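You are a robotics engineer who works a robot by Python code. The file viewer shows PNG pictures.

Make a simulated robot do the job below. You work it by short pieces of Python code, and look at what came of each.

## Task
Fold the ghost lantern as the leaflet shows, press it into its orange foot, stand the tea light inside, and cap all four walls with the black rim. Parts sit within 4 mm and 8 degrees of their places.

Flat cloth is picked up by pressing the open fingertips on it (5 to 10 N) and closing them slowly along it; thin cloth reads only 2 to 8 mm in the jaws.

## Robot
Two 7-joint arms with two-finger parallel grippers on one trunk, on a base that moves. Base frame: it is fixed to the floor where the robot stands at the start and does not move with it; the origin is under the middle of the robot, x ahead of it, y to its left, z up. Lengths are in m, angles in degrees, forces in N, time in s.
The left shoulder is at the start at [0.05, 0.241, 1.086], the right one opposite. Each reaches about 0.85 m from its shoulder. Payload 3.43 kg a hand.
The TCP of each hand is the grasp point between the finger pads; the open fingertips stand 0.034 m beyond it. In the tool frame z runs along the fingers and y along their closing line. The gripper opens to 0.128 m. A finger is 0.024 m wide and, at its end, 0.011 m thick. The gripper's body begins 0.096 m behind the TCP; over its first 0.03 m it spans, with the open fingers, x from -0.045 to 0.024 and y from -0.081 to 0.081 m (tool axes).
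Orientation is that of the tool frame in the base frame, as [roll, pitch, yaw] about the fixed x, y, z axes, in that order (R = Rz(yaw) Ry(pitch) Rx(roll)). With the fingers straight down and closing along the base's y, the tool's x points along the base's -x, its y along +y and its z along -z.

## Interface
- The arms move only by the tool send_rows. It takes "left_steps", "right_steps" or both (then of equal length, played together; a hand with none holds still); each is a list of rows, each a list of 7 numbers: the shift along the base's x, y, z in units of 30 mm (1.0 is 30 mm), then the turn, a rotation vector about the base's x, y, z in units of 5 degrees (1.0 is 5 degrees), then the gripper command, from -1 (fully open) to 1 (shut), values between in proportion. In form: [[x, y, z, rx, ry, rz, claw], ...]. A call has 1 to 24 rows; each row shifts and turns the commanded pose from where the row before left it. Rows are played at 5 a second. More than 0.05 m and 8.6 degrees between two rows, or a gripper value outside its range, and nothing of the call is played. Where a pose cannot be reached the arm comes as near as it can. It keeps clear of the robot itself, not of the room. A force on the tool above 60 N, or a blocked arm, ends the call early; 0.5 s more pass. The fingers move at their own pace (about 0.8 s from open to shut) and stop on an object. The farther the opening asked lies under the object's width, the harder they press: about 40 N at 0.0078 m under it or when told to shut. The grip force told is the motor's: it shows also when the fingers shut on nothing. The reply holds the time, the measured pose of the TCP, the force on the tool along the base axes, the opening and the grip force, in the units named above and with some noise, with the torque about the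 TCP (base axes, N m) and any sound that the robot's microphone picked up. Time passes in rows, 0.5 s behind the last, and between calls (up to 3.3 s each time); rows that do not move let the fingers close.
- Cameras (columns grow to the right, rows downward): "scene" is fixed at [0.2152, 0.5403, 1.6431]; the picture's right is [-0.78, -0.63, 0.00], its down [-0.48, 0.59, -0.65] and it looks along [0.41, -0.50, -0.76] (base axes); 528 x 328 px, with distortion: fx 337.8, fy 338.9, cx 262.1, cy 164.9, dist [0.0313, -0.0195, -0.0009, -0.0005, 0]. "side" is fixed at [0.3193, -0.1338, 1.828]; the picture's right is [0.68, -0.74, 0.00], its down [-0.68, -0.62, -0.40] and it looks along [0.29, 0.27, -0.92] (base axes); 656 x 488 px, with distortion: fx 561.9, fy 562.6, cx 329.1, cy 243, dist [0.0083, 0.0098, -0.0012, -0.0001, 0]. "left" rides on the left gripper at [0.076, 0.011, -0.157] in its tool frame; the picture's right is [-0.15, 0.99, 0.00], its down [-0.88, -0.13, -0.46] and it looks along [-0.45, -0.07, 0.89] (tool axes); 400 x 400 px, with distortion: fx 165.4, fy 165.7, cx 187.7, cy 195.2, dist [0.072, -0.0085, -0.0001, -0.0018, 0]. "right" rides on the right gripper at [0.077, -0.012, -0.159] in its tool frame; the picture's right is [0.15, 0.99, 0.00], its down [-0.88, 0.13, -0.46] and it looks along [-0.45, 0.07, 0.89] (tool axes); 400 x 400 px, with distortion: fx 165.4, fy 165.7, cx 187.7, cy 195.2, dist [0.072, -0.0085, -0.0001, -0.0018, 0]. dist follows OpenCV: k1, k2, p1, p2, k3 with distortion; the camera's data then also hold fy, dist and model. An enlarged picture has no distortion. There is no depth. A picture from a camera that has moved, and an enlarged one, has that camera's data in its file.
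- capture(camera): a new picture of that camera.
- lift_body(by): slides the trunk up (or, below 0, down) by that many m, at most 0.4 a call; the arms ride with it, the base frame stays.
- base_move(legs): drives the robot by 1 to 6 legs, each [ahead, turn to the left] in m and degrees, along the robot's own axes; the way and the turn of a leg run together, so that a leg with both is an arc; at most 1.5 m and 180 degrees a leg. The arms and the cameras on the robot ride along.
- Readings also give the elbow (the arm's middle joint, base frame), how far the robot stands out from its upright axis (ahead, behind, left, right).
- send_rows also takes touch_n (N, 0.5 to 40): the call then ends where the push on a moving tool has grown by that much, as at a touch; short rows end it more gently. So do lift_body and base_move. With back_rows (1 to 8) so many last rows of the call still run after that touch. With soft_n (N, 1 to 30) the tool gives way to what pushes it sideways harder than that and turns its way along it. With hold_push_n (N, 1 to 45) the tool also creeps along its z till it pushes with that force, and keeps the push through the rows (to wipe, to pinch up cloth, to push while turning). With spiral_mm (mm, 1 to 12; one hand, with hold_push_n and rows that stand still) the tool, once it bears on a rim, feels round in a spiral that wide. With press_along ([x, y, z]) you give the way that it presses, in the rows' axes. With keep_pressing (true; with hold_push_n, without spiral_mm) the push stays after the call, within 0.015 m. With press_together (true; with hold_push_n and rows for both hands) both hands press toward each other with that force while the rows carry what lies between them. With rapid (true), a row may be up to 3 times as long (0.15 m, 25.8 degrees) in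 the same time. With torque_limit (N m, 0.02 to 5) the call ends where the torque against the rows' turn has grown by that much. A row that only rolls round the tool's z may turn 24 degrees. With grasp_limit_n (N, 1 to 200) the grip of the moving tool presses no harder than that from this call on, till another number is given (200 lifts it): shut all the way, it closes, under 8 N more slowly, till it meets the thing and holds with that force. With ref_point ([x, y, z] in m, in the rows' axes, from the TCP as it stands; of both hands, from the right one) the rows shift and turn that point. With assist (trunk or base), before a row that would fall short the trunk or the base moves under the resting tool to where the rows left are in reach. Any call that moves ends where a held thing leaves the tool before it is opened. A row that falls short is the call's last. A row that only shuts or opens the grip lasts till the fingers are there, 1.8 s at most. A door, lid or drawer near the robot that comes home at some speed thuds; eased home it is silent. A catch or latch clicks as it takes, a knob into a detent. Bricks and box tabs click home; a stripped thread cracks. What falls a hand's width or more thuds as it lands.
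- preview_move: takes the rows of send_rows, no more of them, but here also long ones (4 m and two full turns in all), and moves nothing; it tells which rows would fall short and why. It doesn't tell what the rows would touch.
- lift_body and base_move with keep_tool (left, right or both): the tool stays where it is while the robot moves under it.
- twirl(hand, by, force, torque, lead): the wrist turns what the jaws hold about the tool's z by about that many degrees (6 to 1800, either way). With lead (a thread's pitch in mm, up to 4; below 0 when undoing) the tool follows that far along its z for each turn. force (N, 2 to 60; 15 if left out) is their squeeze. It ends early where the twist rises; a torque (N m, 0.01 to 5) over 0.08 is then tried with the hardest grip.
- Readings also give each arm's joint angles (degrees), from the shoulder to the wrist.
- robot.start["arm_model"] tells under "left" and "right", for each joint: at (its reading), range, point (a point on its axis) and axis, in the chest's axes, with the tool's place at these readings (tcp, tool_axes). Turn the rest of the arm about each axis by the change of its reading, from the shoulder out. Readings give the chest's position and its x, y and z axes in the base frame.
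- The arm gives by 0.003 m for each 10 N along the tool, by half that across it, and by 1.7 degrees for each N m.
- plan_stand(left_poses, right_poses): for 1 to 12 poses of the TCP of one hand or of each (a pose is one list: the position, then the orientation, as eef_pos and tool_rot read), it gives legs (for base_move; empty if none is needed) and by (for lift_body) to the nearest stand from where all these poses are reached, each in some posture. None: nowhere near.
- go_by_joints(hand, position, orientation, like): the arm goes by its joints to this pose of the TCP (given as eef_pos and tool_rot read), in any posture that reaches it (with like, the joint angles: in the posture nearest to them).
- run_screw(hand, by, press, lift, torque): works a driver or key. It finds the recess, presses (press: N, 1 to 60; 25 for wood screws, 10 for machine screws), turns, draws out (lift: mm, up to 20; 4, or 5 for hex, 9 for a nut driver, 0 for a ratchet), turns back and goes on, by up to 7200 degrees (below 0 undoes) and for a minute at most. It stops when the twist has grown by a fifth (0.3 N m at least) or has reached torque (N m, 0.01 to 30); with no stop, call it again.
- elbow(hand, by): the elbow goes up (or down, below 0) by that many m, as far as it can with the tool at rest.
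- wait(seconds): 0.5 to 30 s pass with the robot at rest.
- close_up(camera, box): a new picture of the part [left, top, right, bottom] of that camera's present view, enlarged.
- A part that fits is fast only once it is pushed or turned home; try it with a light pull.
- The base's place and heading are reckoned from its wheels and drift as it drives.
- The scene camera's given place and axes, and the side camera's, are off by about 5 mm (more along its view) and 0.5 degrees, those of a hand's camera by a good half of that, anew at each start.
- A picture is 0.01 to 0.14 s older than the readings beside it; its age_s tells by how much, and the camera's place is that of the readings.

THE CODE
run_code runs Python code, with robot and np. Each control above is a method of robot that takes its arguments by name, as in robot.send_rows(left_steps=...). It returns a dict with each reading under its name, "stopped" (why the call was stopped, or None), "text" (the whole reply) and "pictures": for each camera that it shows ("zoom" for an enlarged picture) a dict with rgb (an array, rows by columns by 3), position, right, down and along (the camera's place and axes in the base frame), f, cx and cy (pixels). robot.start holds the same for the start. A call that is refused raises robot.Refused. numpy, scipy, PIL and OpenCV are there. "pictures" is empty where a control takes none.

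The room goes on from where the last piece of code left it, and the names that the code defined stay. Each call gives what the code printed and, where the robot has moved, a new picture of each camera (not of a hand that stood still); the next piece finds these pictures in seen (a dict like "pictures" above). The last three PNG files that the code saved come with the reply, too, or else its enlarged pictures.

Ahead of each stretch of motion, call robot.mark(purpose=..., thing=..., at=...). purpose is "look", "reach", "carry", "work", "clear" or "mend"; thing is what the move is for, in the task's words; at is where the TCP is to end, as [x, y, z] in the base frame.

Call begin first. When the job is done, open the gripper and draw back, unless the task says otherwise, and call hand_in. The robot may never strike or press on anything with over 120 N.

Request:
begin()

```text
The code runs in /workdir/runs/start0.
time_s: 0.0
left_eef_pos: [0.3513, 0.2659, 1.0678]
left_tool_rot: [-180.0, 0.0, -180.0]
left_contact_force: [0.5, -0.2, 0.1]
left_wrist_torque: [0.0, 0.02, 0.01]
left_opening: 0.128
left_finger_force: 0.0
left_joint angles: [-18.1, 130.6, 44.3, 112.2, -47.2, 91.5, -134.9]
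left_elbow: [0.1324, 0.4656, 1.2801]
right_eef_pos: [0.3606, -0.0927, 1.1057]
right_tool_rot: [-180.0, 0.0, -180.0]
right_contact_force: [0.0, -0.2, 0.6]
right_wrist_torque: [-0.02, 0.02, -0.02]
right_opening: 0.1277
right_finger_force: 0.1
right_joint angles: [113.0, 25.1, -69.2, 98.3, -62.3, 115.2, -96.5]
right_elbow: [0.3132, -0.3534, 1.2061]
trunk travel left (down, up): [-0.257, 0.144]
robot x, y, heading: [0.001, 0.0014, 0.2]
stands out: [0.406, 0.28, 0.541, 0.422]
chest position: [-0.0002, -0.0002, 1.0857]
chest axes: [[1.0, 0.0, 0.0], [0.0, 1.0, 0.0], [0.0, 0.0, 1.0]]
at 0 s; pictures: scene, right, left, side
```

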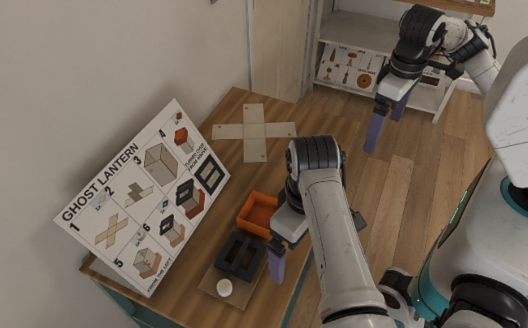

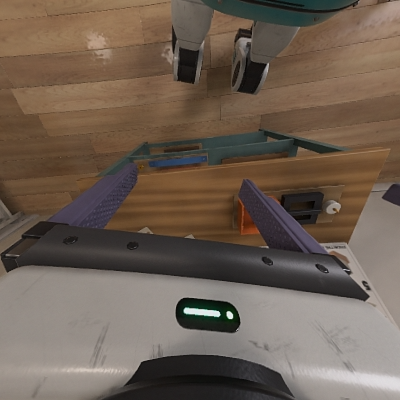

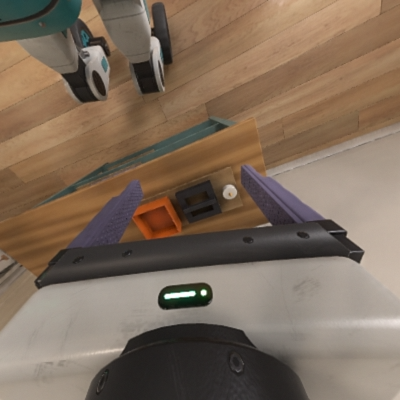

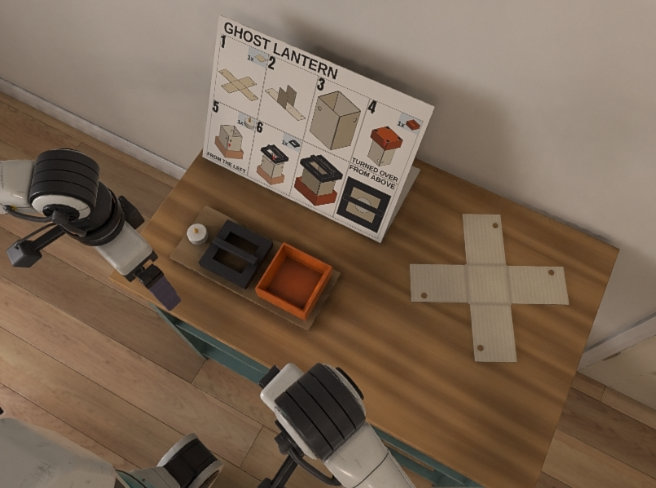

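```python
print(robot.start.keys())
from PIL import Image
def sv(p,name,scale=1):
    im=Image.fromarray(np.asarray(p['rgb']).astype('uint8'))
    if scale!=1: im=im.resize((int(im.width*scale),int(im.height*scale)),Image.LANCZOS)
    im.save(name)
r=robot.close_up(camera='side',box=[195,10,325,140]); print(r['text']); print({k:v for k,v in r['pictures']['zoom'].items() if k!='rgb'}, r['pictures']['zoom']['rgb'].shape); sv(r['pictures']['zoom'],'a.png')
r=robot.close_up(camera='side',box=[295,60,440,205]); sv(r['pictures']['zoom'],'b.png')
r=robot.close_up(camera='side',box=[195,80,325,210]); sv(r['pictures']['zoom'],'c.png')
```

```text
dict_keys(['stopped', 'text', 'time_s', 'left_eef_pos', 'left_tool_rot', 'left_contact_force', 'left_wrist_torque', 'left_opening', 'left_finger_force', 'left_joint angles', 'left_elbow', 'right_eef_pos', 'right_tool_rot', 'right_contact_force', 'right_wrist_torque', 'right_opening', 'right_finger_force', 'right_joint angles', 'right_elbow', 'trunk travel left (down, up)', 'robot x, y, heading', 'stands out', 'chest position', 'chest axes', 'pictures', 'arm_model'])
3.78 times; it has an f, cx and cy of its own
{'position': array([ 0.3193, -0.1338,  1.828 ]), 'right': array([ 0.6762, -0.7367,  0.    ]), 'down': array([-0.676 , -0.6205, -0.3976]), 'along': array([ 0.2929,  0.2688, -0.9176]), 'f': 2124.1, 'cx': 588.8, 'cy': 877.0, 'age_s': 0.035} (489, 656, 3)
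at 0 s; pictures: a.png, b.png, c.png
```

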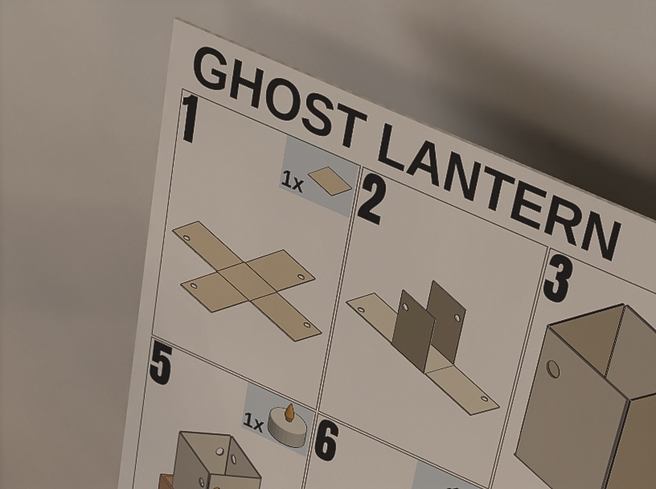

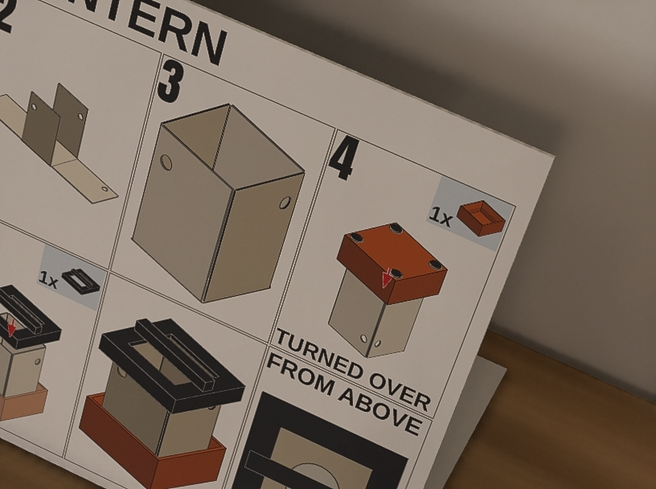

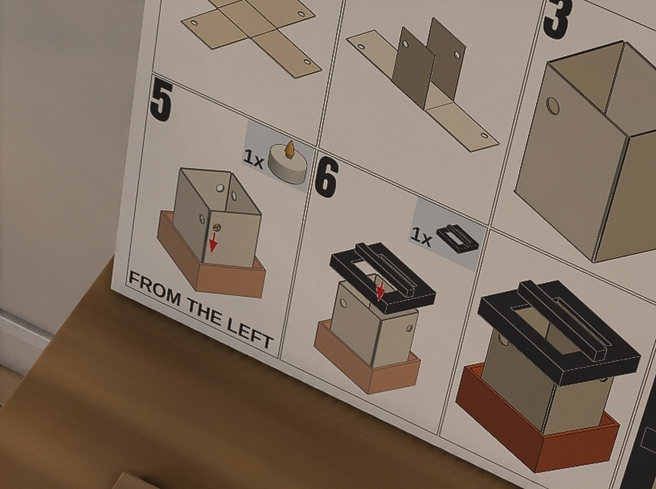

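```python
Z={}
for n,b in dict(a=[285,140,405,240],b=[165,200,345,335],c=[395,205,590,370]).items():
    r=robot.close_up(camera='side',box=b); Z['s'+n]=r['pictures']['zoom']; sv(r['pictures']['zoom'],n+'.png',1.5)
```

```text
at 0 s; pictures: a.png, b.png, c.png
```

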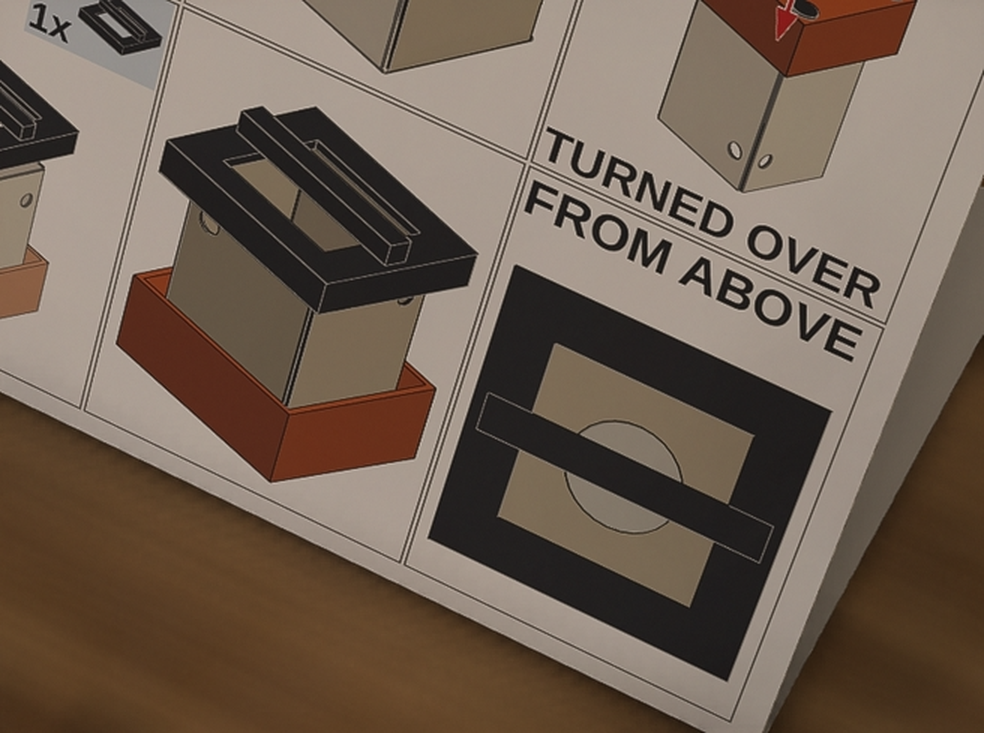

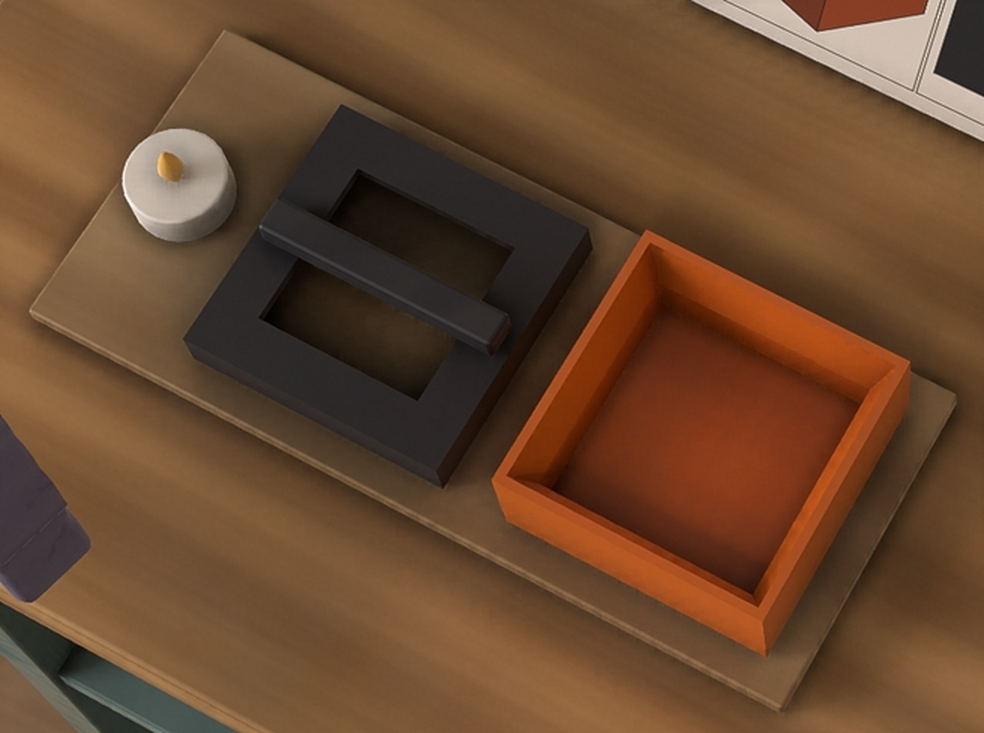

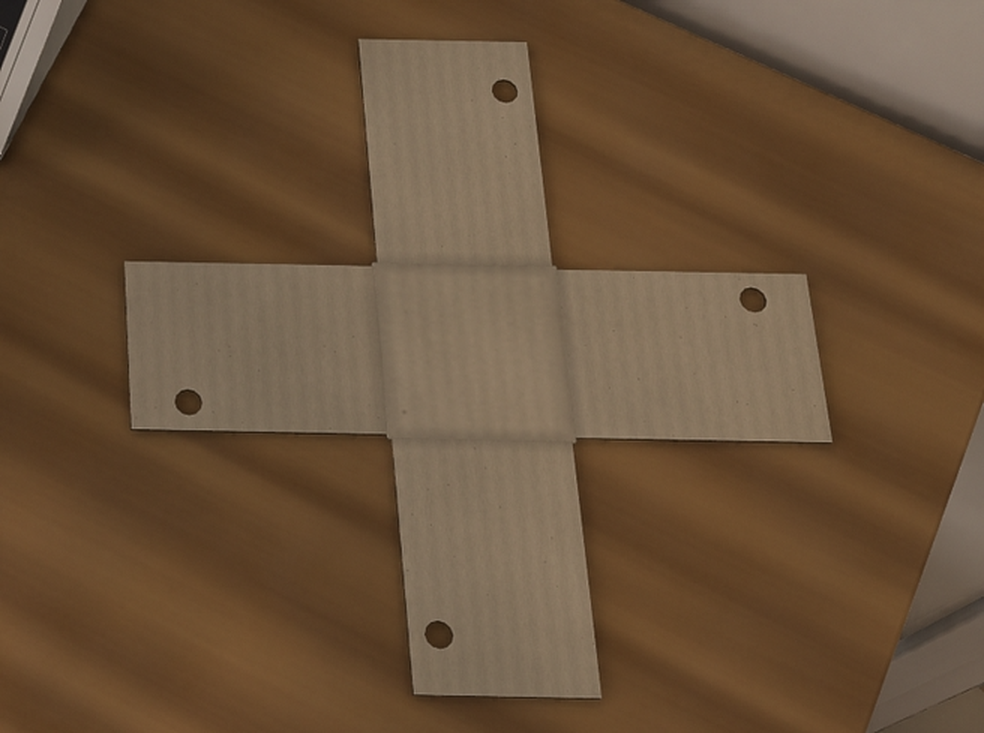

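```python
for n,b in dict(a=[195,95,315,170],b=[185,180,315,315],c=[50,95,235,300]).items():
    r=robot.close_up(camera='scene',box=b); Z['c'+n]=r['pictures']['zoom']; sv(r['pictures']['zoom'],n+'.png',2)
```

```text
at 0 s; pictures: a.png, b.png, c.png
```

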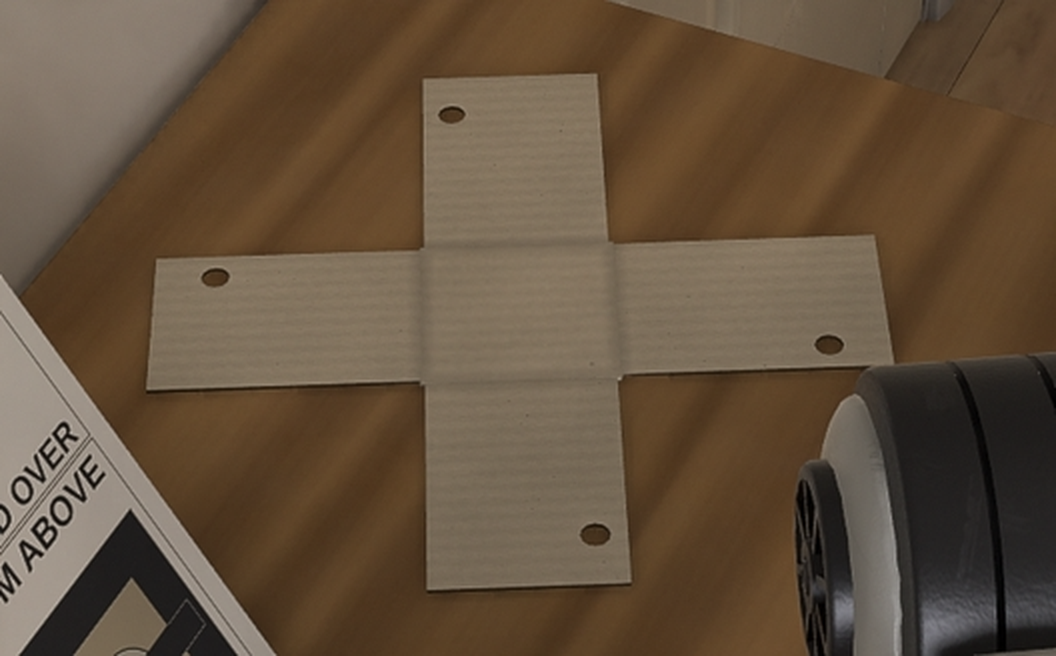

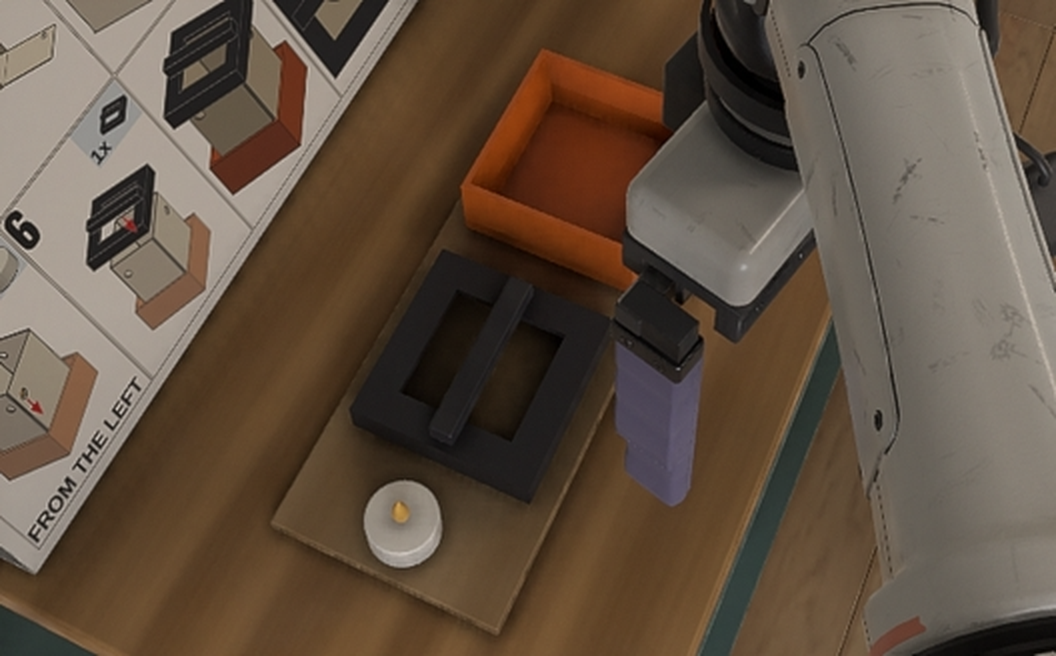

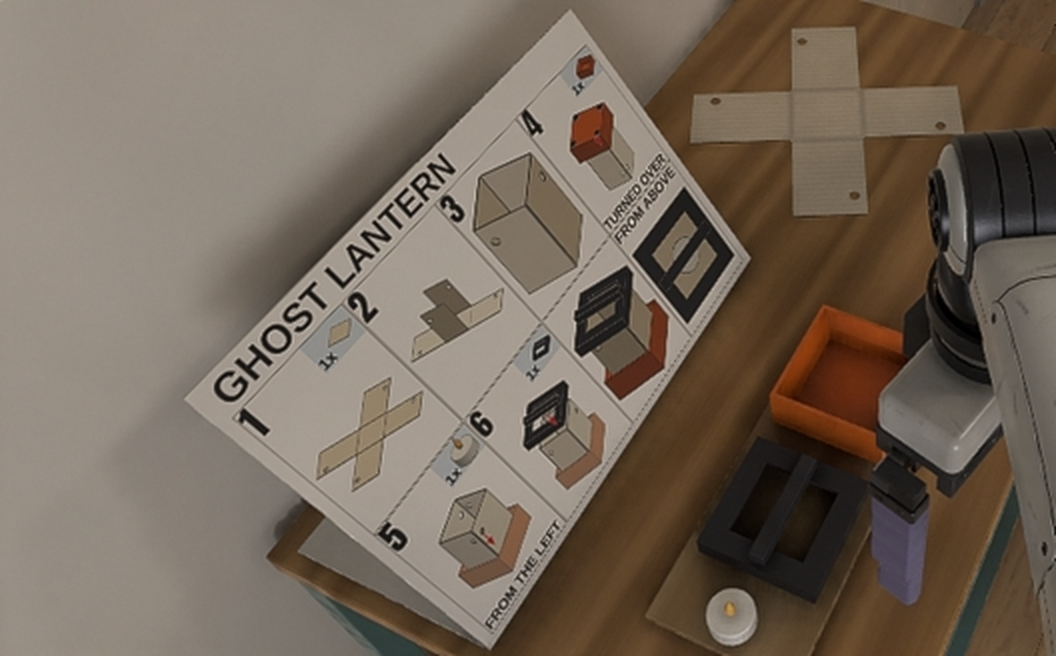

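```python
np.set_printoptions(precision=4,suppress=True)
import cv2
def ray(p,u,v):
    fx=p['f']; fy=p.get('fy',fx)
    if p.get('dist') is not None:
        K=np.array([[fx,0,p['cx']],[0,fy,p['cy']],[0,0,1.]])
        x,y=cv2.undistortPoints(np.array([[[u,v]]],float),K,np.array(p['dist'],float))[0,0]
    else: x=(u-p['cx'])/fx; y=(v-p['cy'])/fy
    d=np.array(p['along'])+x*np.array(p['right'])+y*np.array(p['down'])
    return np.array(p['position'],float),d/np.linalg.norm(d)
def tri(*rs):
    A=np.zeros((3,3));b=np.zeros(3)
    for o,d in rs:
        M=np.eye(3)-np.outer(d,d);A+=M;b+=M@o
    P=np.linalg.solve(A,b)
    return P,[round(float(np.linalg.norm(np.cross(P-o,d))),4) for o,d in rs]
def onz(r,z):
    o,d=r; return o+d*(z-o[2])/d[2]
def rs(p,u,v,s): return ray(p,(u+.5)/s-.5,(v+.5)/s-.5)
def proj(p,P):
    q=np.array(P)-np.array(p['position']); z=q@np.array(p['along']); x=q@np.array(p['right'])/z; y=q@np.array(p['down'])/z
    if p.get('dist') is not None:
        k1,k2,p1,p2,k3=p['dist']; r2=x*x+y*y; s=1+k1*r2+k2*r2*r2
        x,y=x*s+2*p1*x*y+p2*(r2+2*x*x),y*s+p1*(r2+2*y*y)+2*p2*x*y
    return np.array([p['cx']+p['f']*x,p['cy']+p.get('fy',p['f'])*y])
pairs={'N1':((359,39),(147,389)),'N2':((527,42),(157,259)),'E1':((807,274),(423,79)),'E2':((832,441),(597,73)),'S1':((601,697),(875,235)),'W1':((132,428),(631,583)),'W2':((125,262),(427,589)),
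'hN':((504.5,90.5),(215.5,277)),'hE':((753,299.5),(451.5,114.5)),'hS':((439,634.5),(829,344)),'hW':((188.5,401.5),(595,534)),
'cNW':((373,264),(421,384)),'cNE':((556,267),(420,247)),'cSE':((576,441),(612,241)),'cSW':((389,437),(622,378))}
C={}
for k,(a,b) in pairs.items():
    C[k],e=tri(rs(Z['sc'],*a,1.5),rs(Z['ca'],*b,2)); print(k,C[k],e)
pairs2={'f1':((647,231),(461,186)),'f2':((910,362),(544,50)),'r1':((342,104),(351,405)),'r2':((589,227),(443,250)),'r4':((184,339),(531,484)),'b1':((224,31),(272,522)),'b4':((30,312),(498,629)),'flame':((166,152),(399,501)),'ttop':((175,177),(402,517)),'ri1':((358,169),(401,394)),'ri2':((516,248),(457,289)),'ri3':((418,400),(565,336)),'ri4':((260,319),(512,441))}
for k,(a,b) in pairs2.items():
    C[k],e=tri(rs(Z['sb'],*a,1.5),rs(Z['cb'],*b,2)); print(k,C[k],e)
print(robot.start['arm_model'])
print({k:v for k,v in robot.start['pictures']['left'].items() if k!='rgb'})
r=robot.close_up(camera='left',box=[125,160,255,250]); Z['l0']=r['pictures']['zoom']; sv(Z['l0'],'a.png',2.5)
r=robot.close_up(camera='right',box=[225,165,355,255]); Z['r0']=r['pictures']['zoom']; sv(Z['r0'],'b.png',2.5)
r=robot.close_up(camera='side',box=[245,238,345,325]); Z['sf']=r['pictures']['zoom']; sv(Z['sf'],'c.png',2)
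```

```text
N1 [0.8726 0.0092 0.807 ] [0.0023, 0.0023]
N2 [ 0.9235 -0.0479  0.8057] [0.0026, 0.0026]
E1 [ 0.9147 -0.2045  0.8042] [0.0025, 0.0025]
E2 [ 0.857  -0.2543  0.8053] [0.0022, 0.0022]
S1 [ 0.7008 -0.2446  0.8064] [0.0018, 0.0018]
W1 [ 0.6602 -0.0313  0.8072] [0.0016, 0.0016]
W2 [0.7169 0.0189 0.8076] [0.0015, 0.0015]
hN [ 0.8965 -0.0548  0.8063] [0.0024, 0.0024]
hE [ 0.8886 -0.1936  0.8049] [0.0022, 0.0022]
hS [ 0.6773 -0.1805  0.8066] [0.0014, 0.0014]
hW [ 0.6856 -0.0417  0.8076] [0.0015, 0.0015]
cNW [ 0.7902 -0.0615  0.8059] [0.0016, 0.0016]
cNE [ 0.8432 -0.1215  0.8055] [0.0018, 0.0018]
cSE [ 0.7837 -0.174   0.8056] [0.0018, 0.0018]
cSW [ 0.7312 -0.1144  0.8056] [0.002, 0.002]
f1 [0.57   0.2128 0.8611] [0.0008, 0.0008]
f2 [0.5951 0.1133 0.8599] [0.0017, 0.0017]
r1 [0.537  0.3358 0.8397] [0.0009, 0.0009]
r2 [0.5634 0.2383 0.8345] [0.0016, 0.0016]
r4 [0.4379 0.3098 0.8412] [0.0004, 0.0004]
b1 [0.5327 0.3997 0.8191] [0.0009, 0.0009]
b4 [0.4104 0.3676 0.8194] [0.0004, 0.0004]
flame [0.4788 0.3603 0.8553] [0.0011, 0.0011]
ttop [0.4781 0.3607 0.8358] [0.0005, 0.0005]
ri1 [0.5233 0.3144 0.8359] [0.0016, 0.0016]
ri2 [0.5405 0.2514 0.8355] [0.001, 0.001]
ri3 [0.4777 0.2358 0.8352] [0.0008, 0.0008]
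ri4 [0.4612 0.2977 0.8369] [0.0006, 0.0006]
{'left': {'at': [-18.1, 130.63, 44.27, 112.24, -47.2, 91.48, -134.88], 'range': [[-66.0, 170.0], [-23.0, 147.0], [-147.0, 147.0], [2.0, 144.0], [-164.0, 164.0], [-115.0, 115.0], [-172.0, 172.0]], 'point': [[0.05, 0.1768, 0.0], [0.05, 0.2412, 0.0], [0.0688, 0.3117, 0.0576], [0.1296, 0.4673, 0.1975], [0.2075, 0.41, 0.2136], [0.3515, 0.2656, 0.2189], [0.3515, 0.2655, 0.1639]], 'axis': [[0.0, -1.0, 0.0], [0.9505, 0.0, -0.3106], [-0.2023, -0.759, -0.6189], [0.4947, 0.4662, -0.7334], [-0.7057, 0.708, -0.026], [0.7082, 0.706, 0.0], [-0.0002, 0.0001, 1.0]], 'slides': [False, False, False, False, False, False, False], 'tcp': [0.3515, 0.2655, -0.0171], 'tool_axes': [[-1.0, -0.0004, -0.0002], [-0.0004, 1.0, -0.0001], [0.0002, -0.0001, -1.0]]}, 'right': {'at': [113.0, 25.07, -69.22, 98.31, -62.34, 115.16, -96.55], 'range': [[-66.0, 170.0], [-23.0, 147.0], [-147.0, 147.0], [2.0, 144.0], [-164.0, 164.0], [-115.0, 115.0], [-172.0, 172.0]], 'point': [[0.05, -0.1767, 0.0], [0.05, -0.2411, 0.0], [0.1275, -0.2806, 0.0329], [0.313, -0.3556, 0.1193], [0.3401, -0.2752, 0.1686], [0.3611, -0.0918, 0.2553], [0.3611, -0.0918, 0.2003]], 'axis': [[0.0, -1.0, 0.0], [0.3907, 0.0, -0.9205], [0.8338, -0.4237, 0.3539], [-0.5037, -0.3214, 0.8019], [0.1032, 0.8992, 0.4253], [-0.9935, 0.1138, 0.0005], [-0.0005, 0.0001, -1.0]], 'slides': [False, False, False, False, False, False, False], 'tcp': [0.361, -0.0917, 0.0193], 'tool_axes': [[-1.0, -0.0003, 0.0005], [-0.0003, 1.0, 0.0001], [-0.0005, 0.0001, -1.0]]}}
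{'position': array([0.2745, 0.2782, 1.2261]), 'right': array([ 0.1467,  0.9892, -0.0001]), 'down': array([ 0.8805, -0.1306,  0.4557]), 'along': array([ 0.4507, -0.0669, -0.8901]), 'f': 165.4, 'cx': 187.7, 'cy': 195.2, 'fy': 165.7, 'dist': array([ 0.072 , -0.0085, -0.0001, -0.0018,  0.    ]), 'model': 'radial', 'age_s': 0.046}
at 0 s; pictures: a.png, b.png, c.png
```

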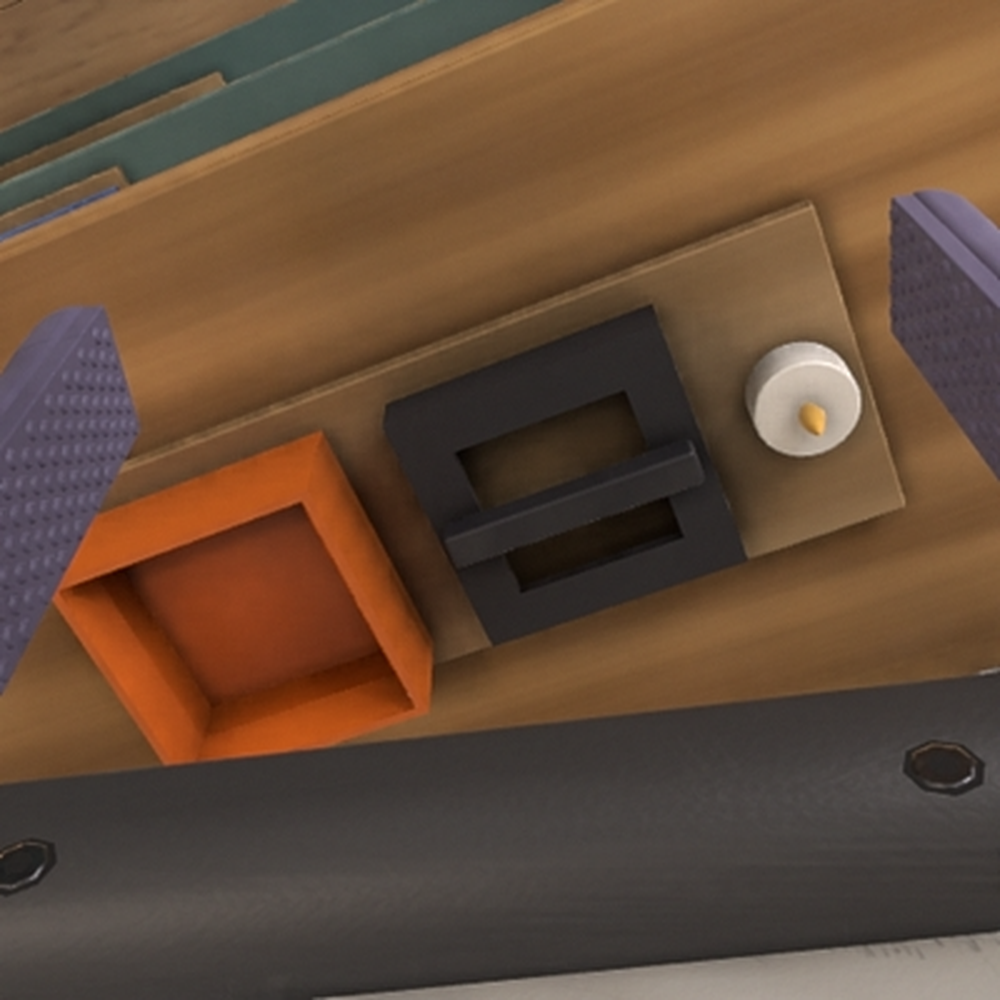

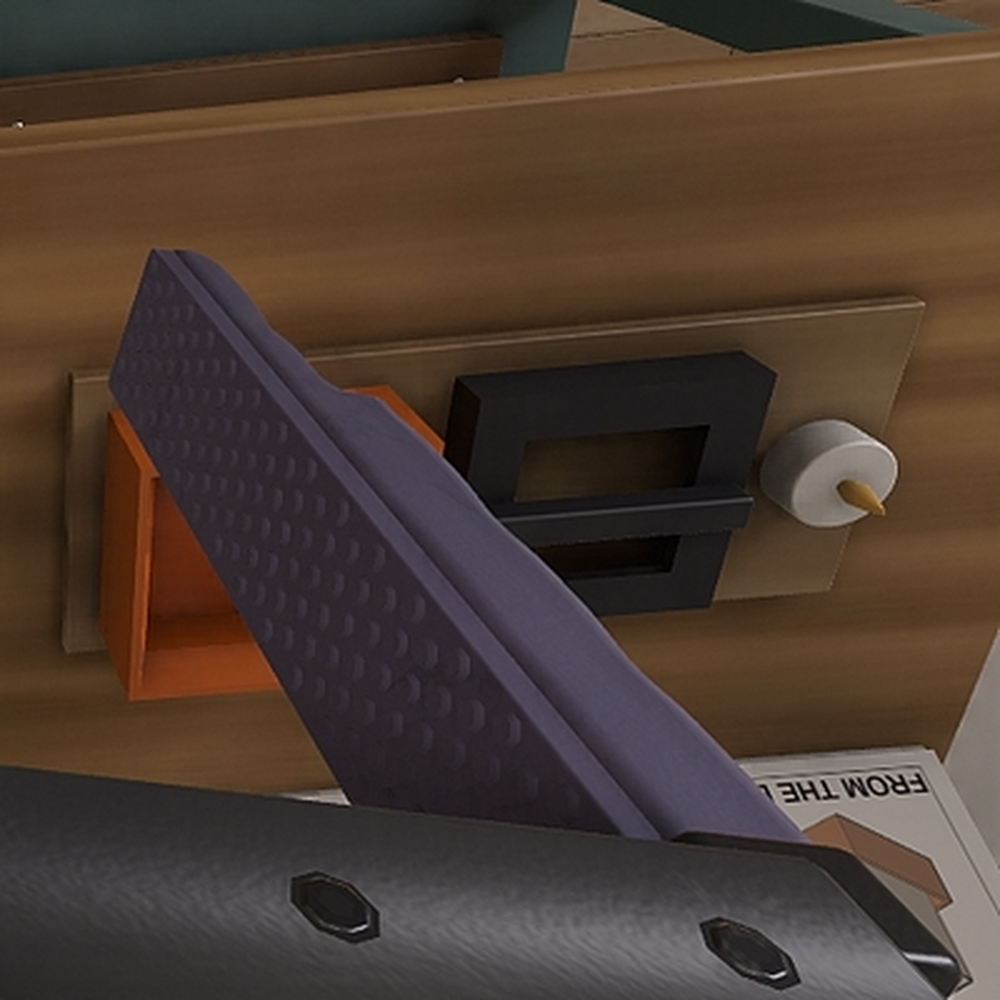

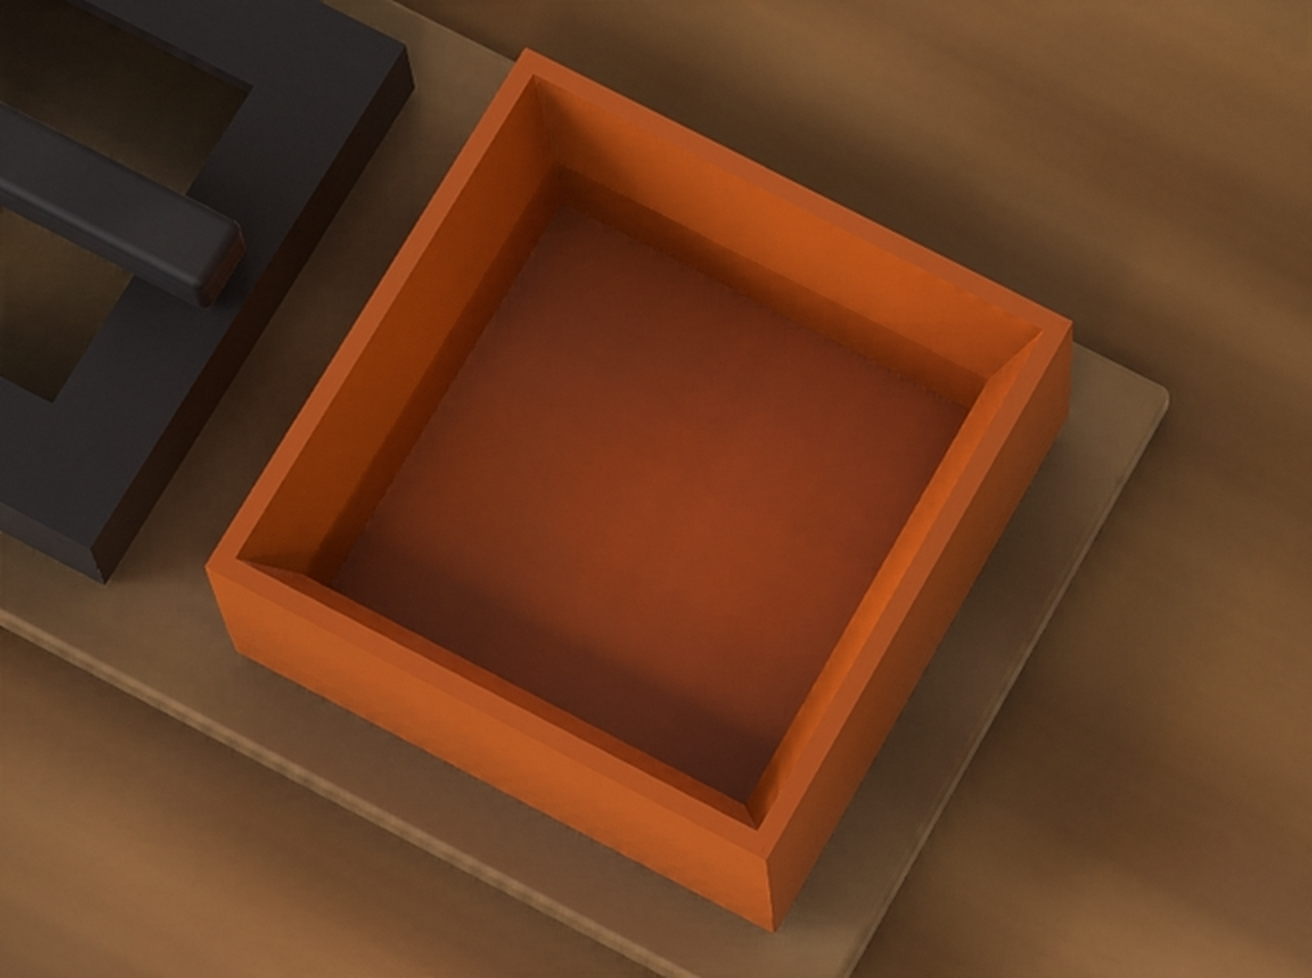

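```python
def cu(cam,box,key,name,s=2):
    r=robot.close_up(camera=cam,box=box); Z[key]=r['pictures']['zoom']; sv(Z[key],name,s); return Z[key]
cu('right',[100,200,230,260],'r1','a.png',2.5)
cu('side',[450,295,545,370],'sS','b.png',2)
cu('scene',[205,115,290,170],'cS','c.png',2.5)
```

```text
at 0 s; pictures: a.png, b.png, c.png
```

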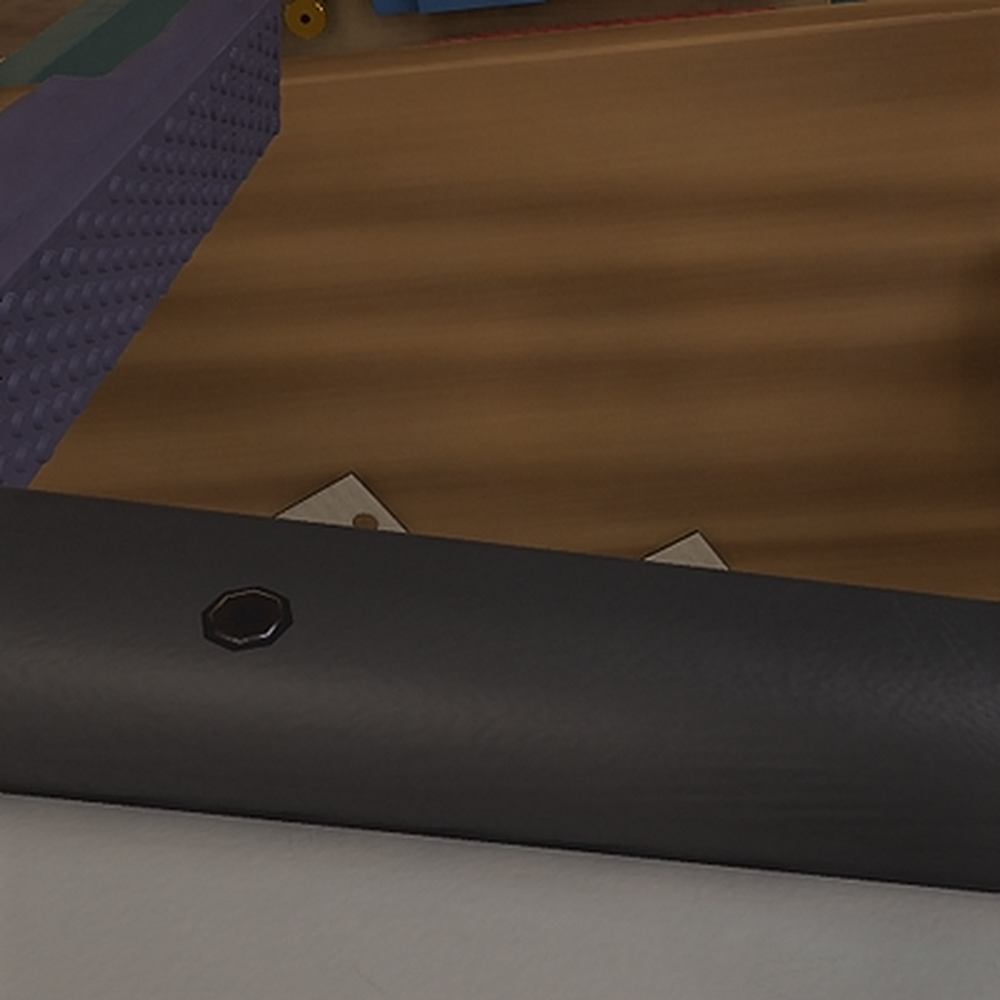

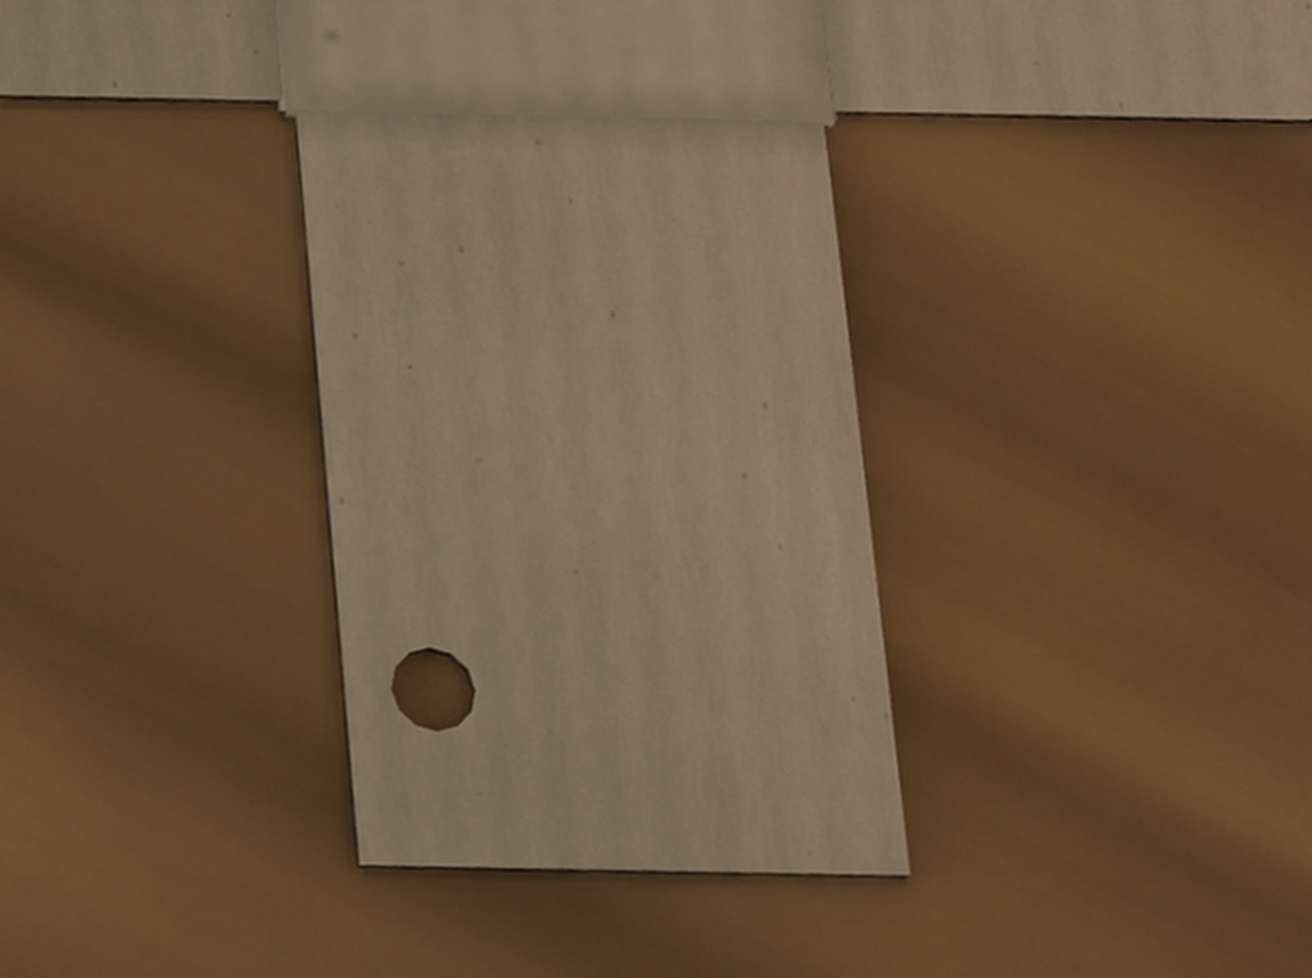

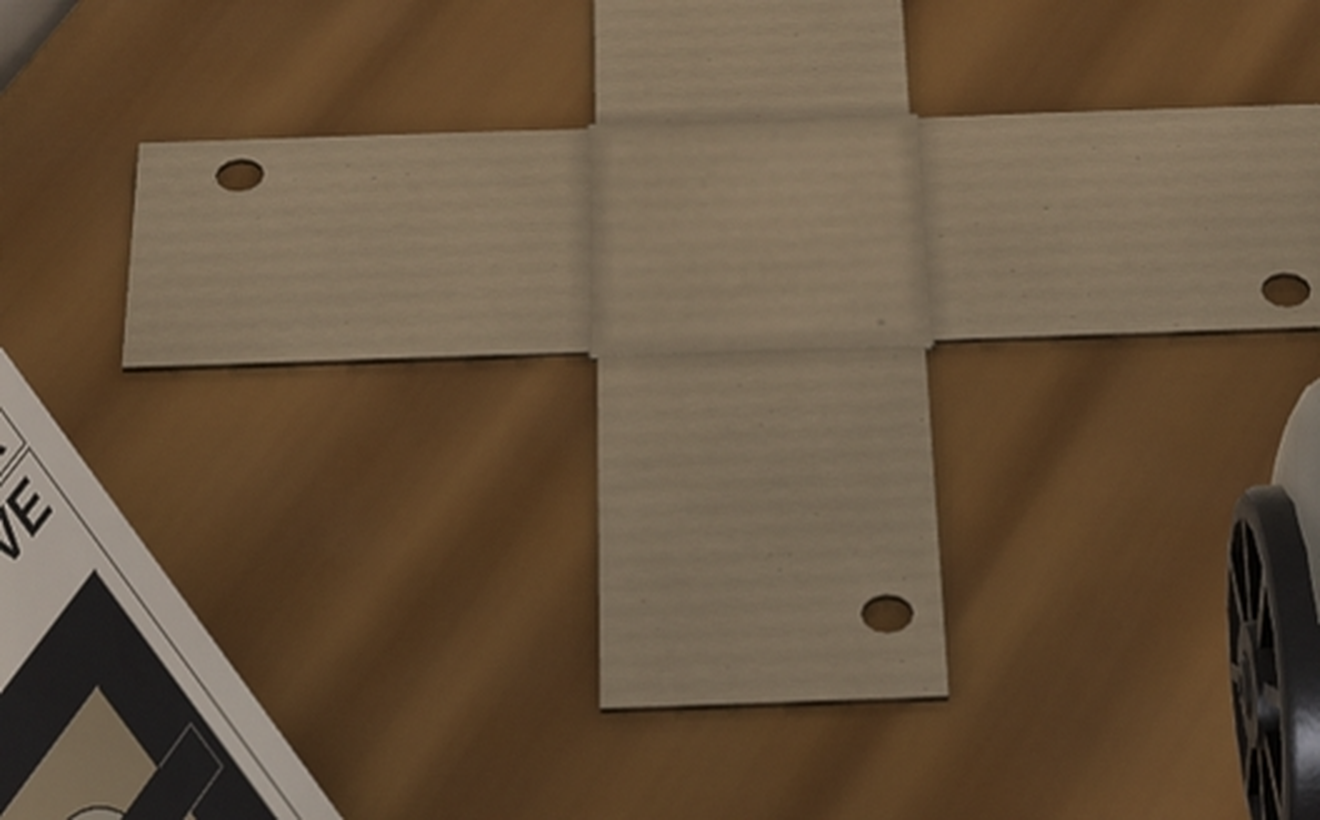

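```python
cu('side',[345,95,430,180],'p4','a.png',2)
cu('side',[205,100,305,190],'p5','b.png',2)
cu('side',[180,212,280,295],'sr','c.png',2)
```

```text
at 0 s; pictures: a.png, b.png, c.png
```

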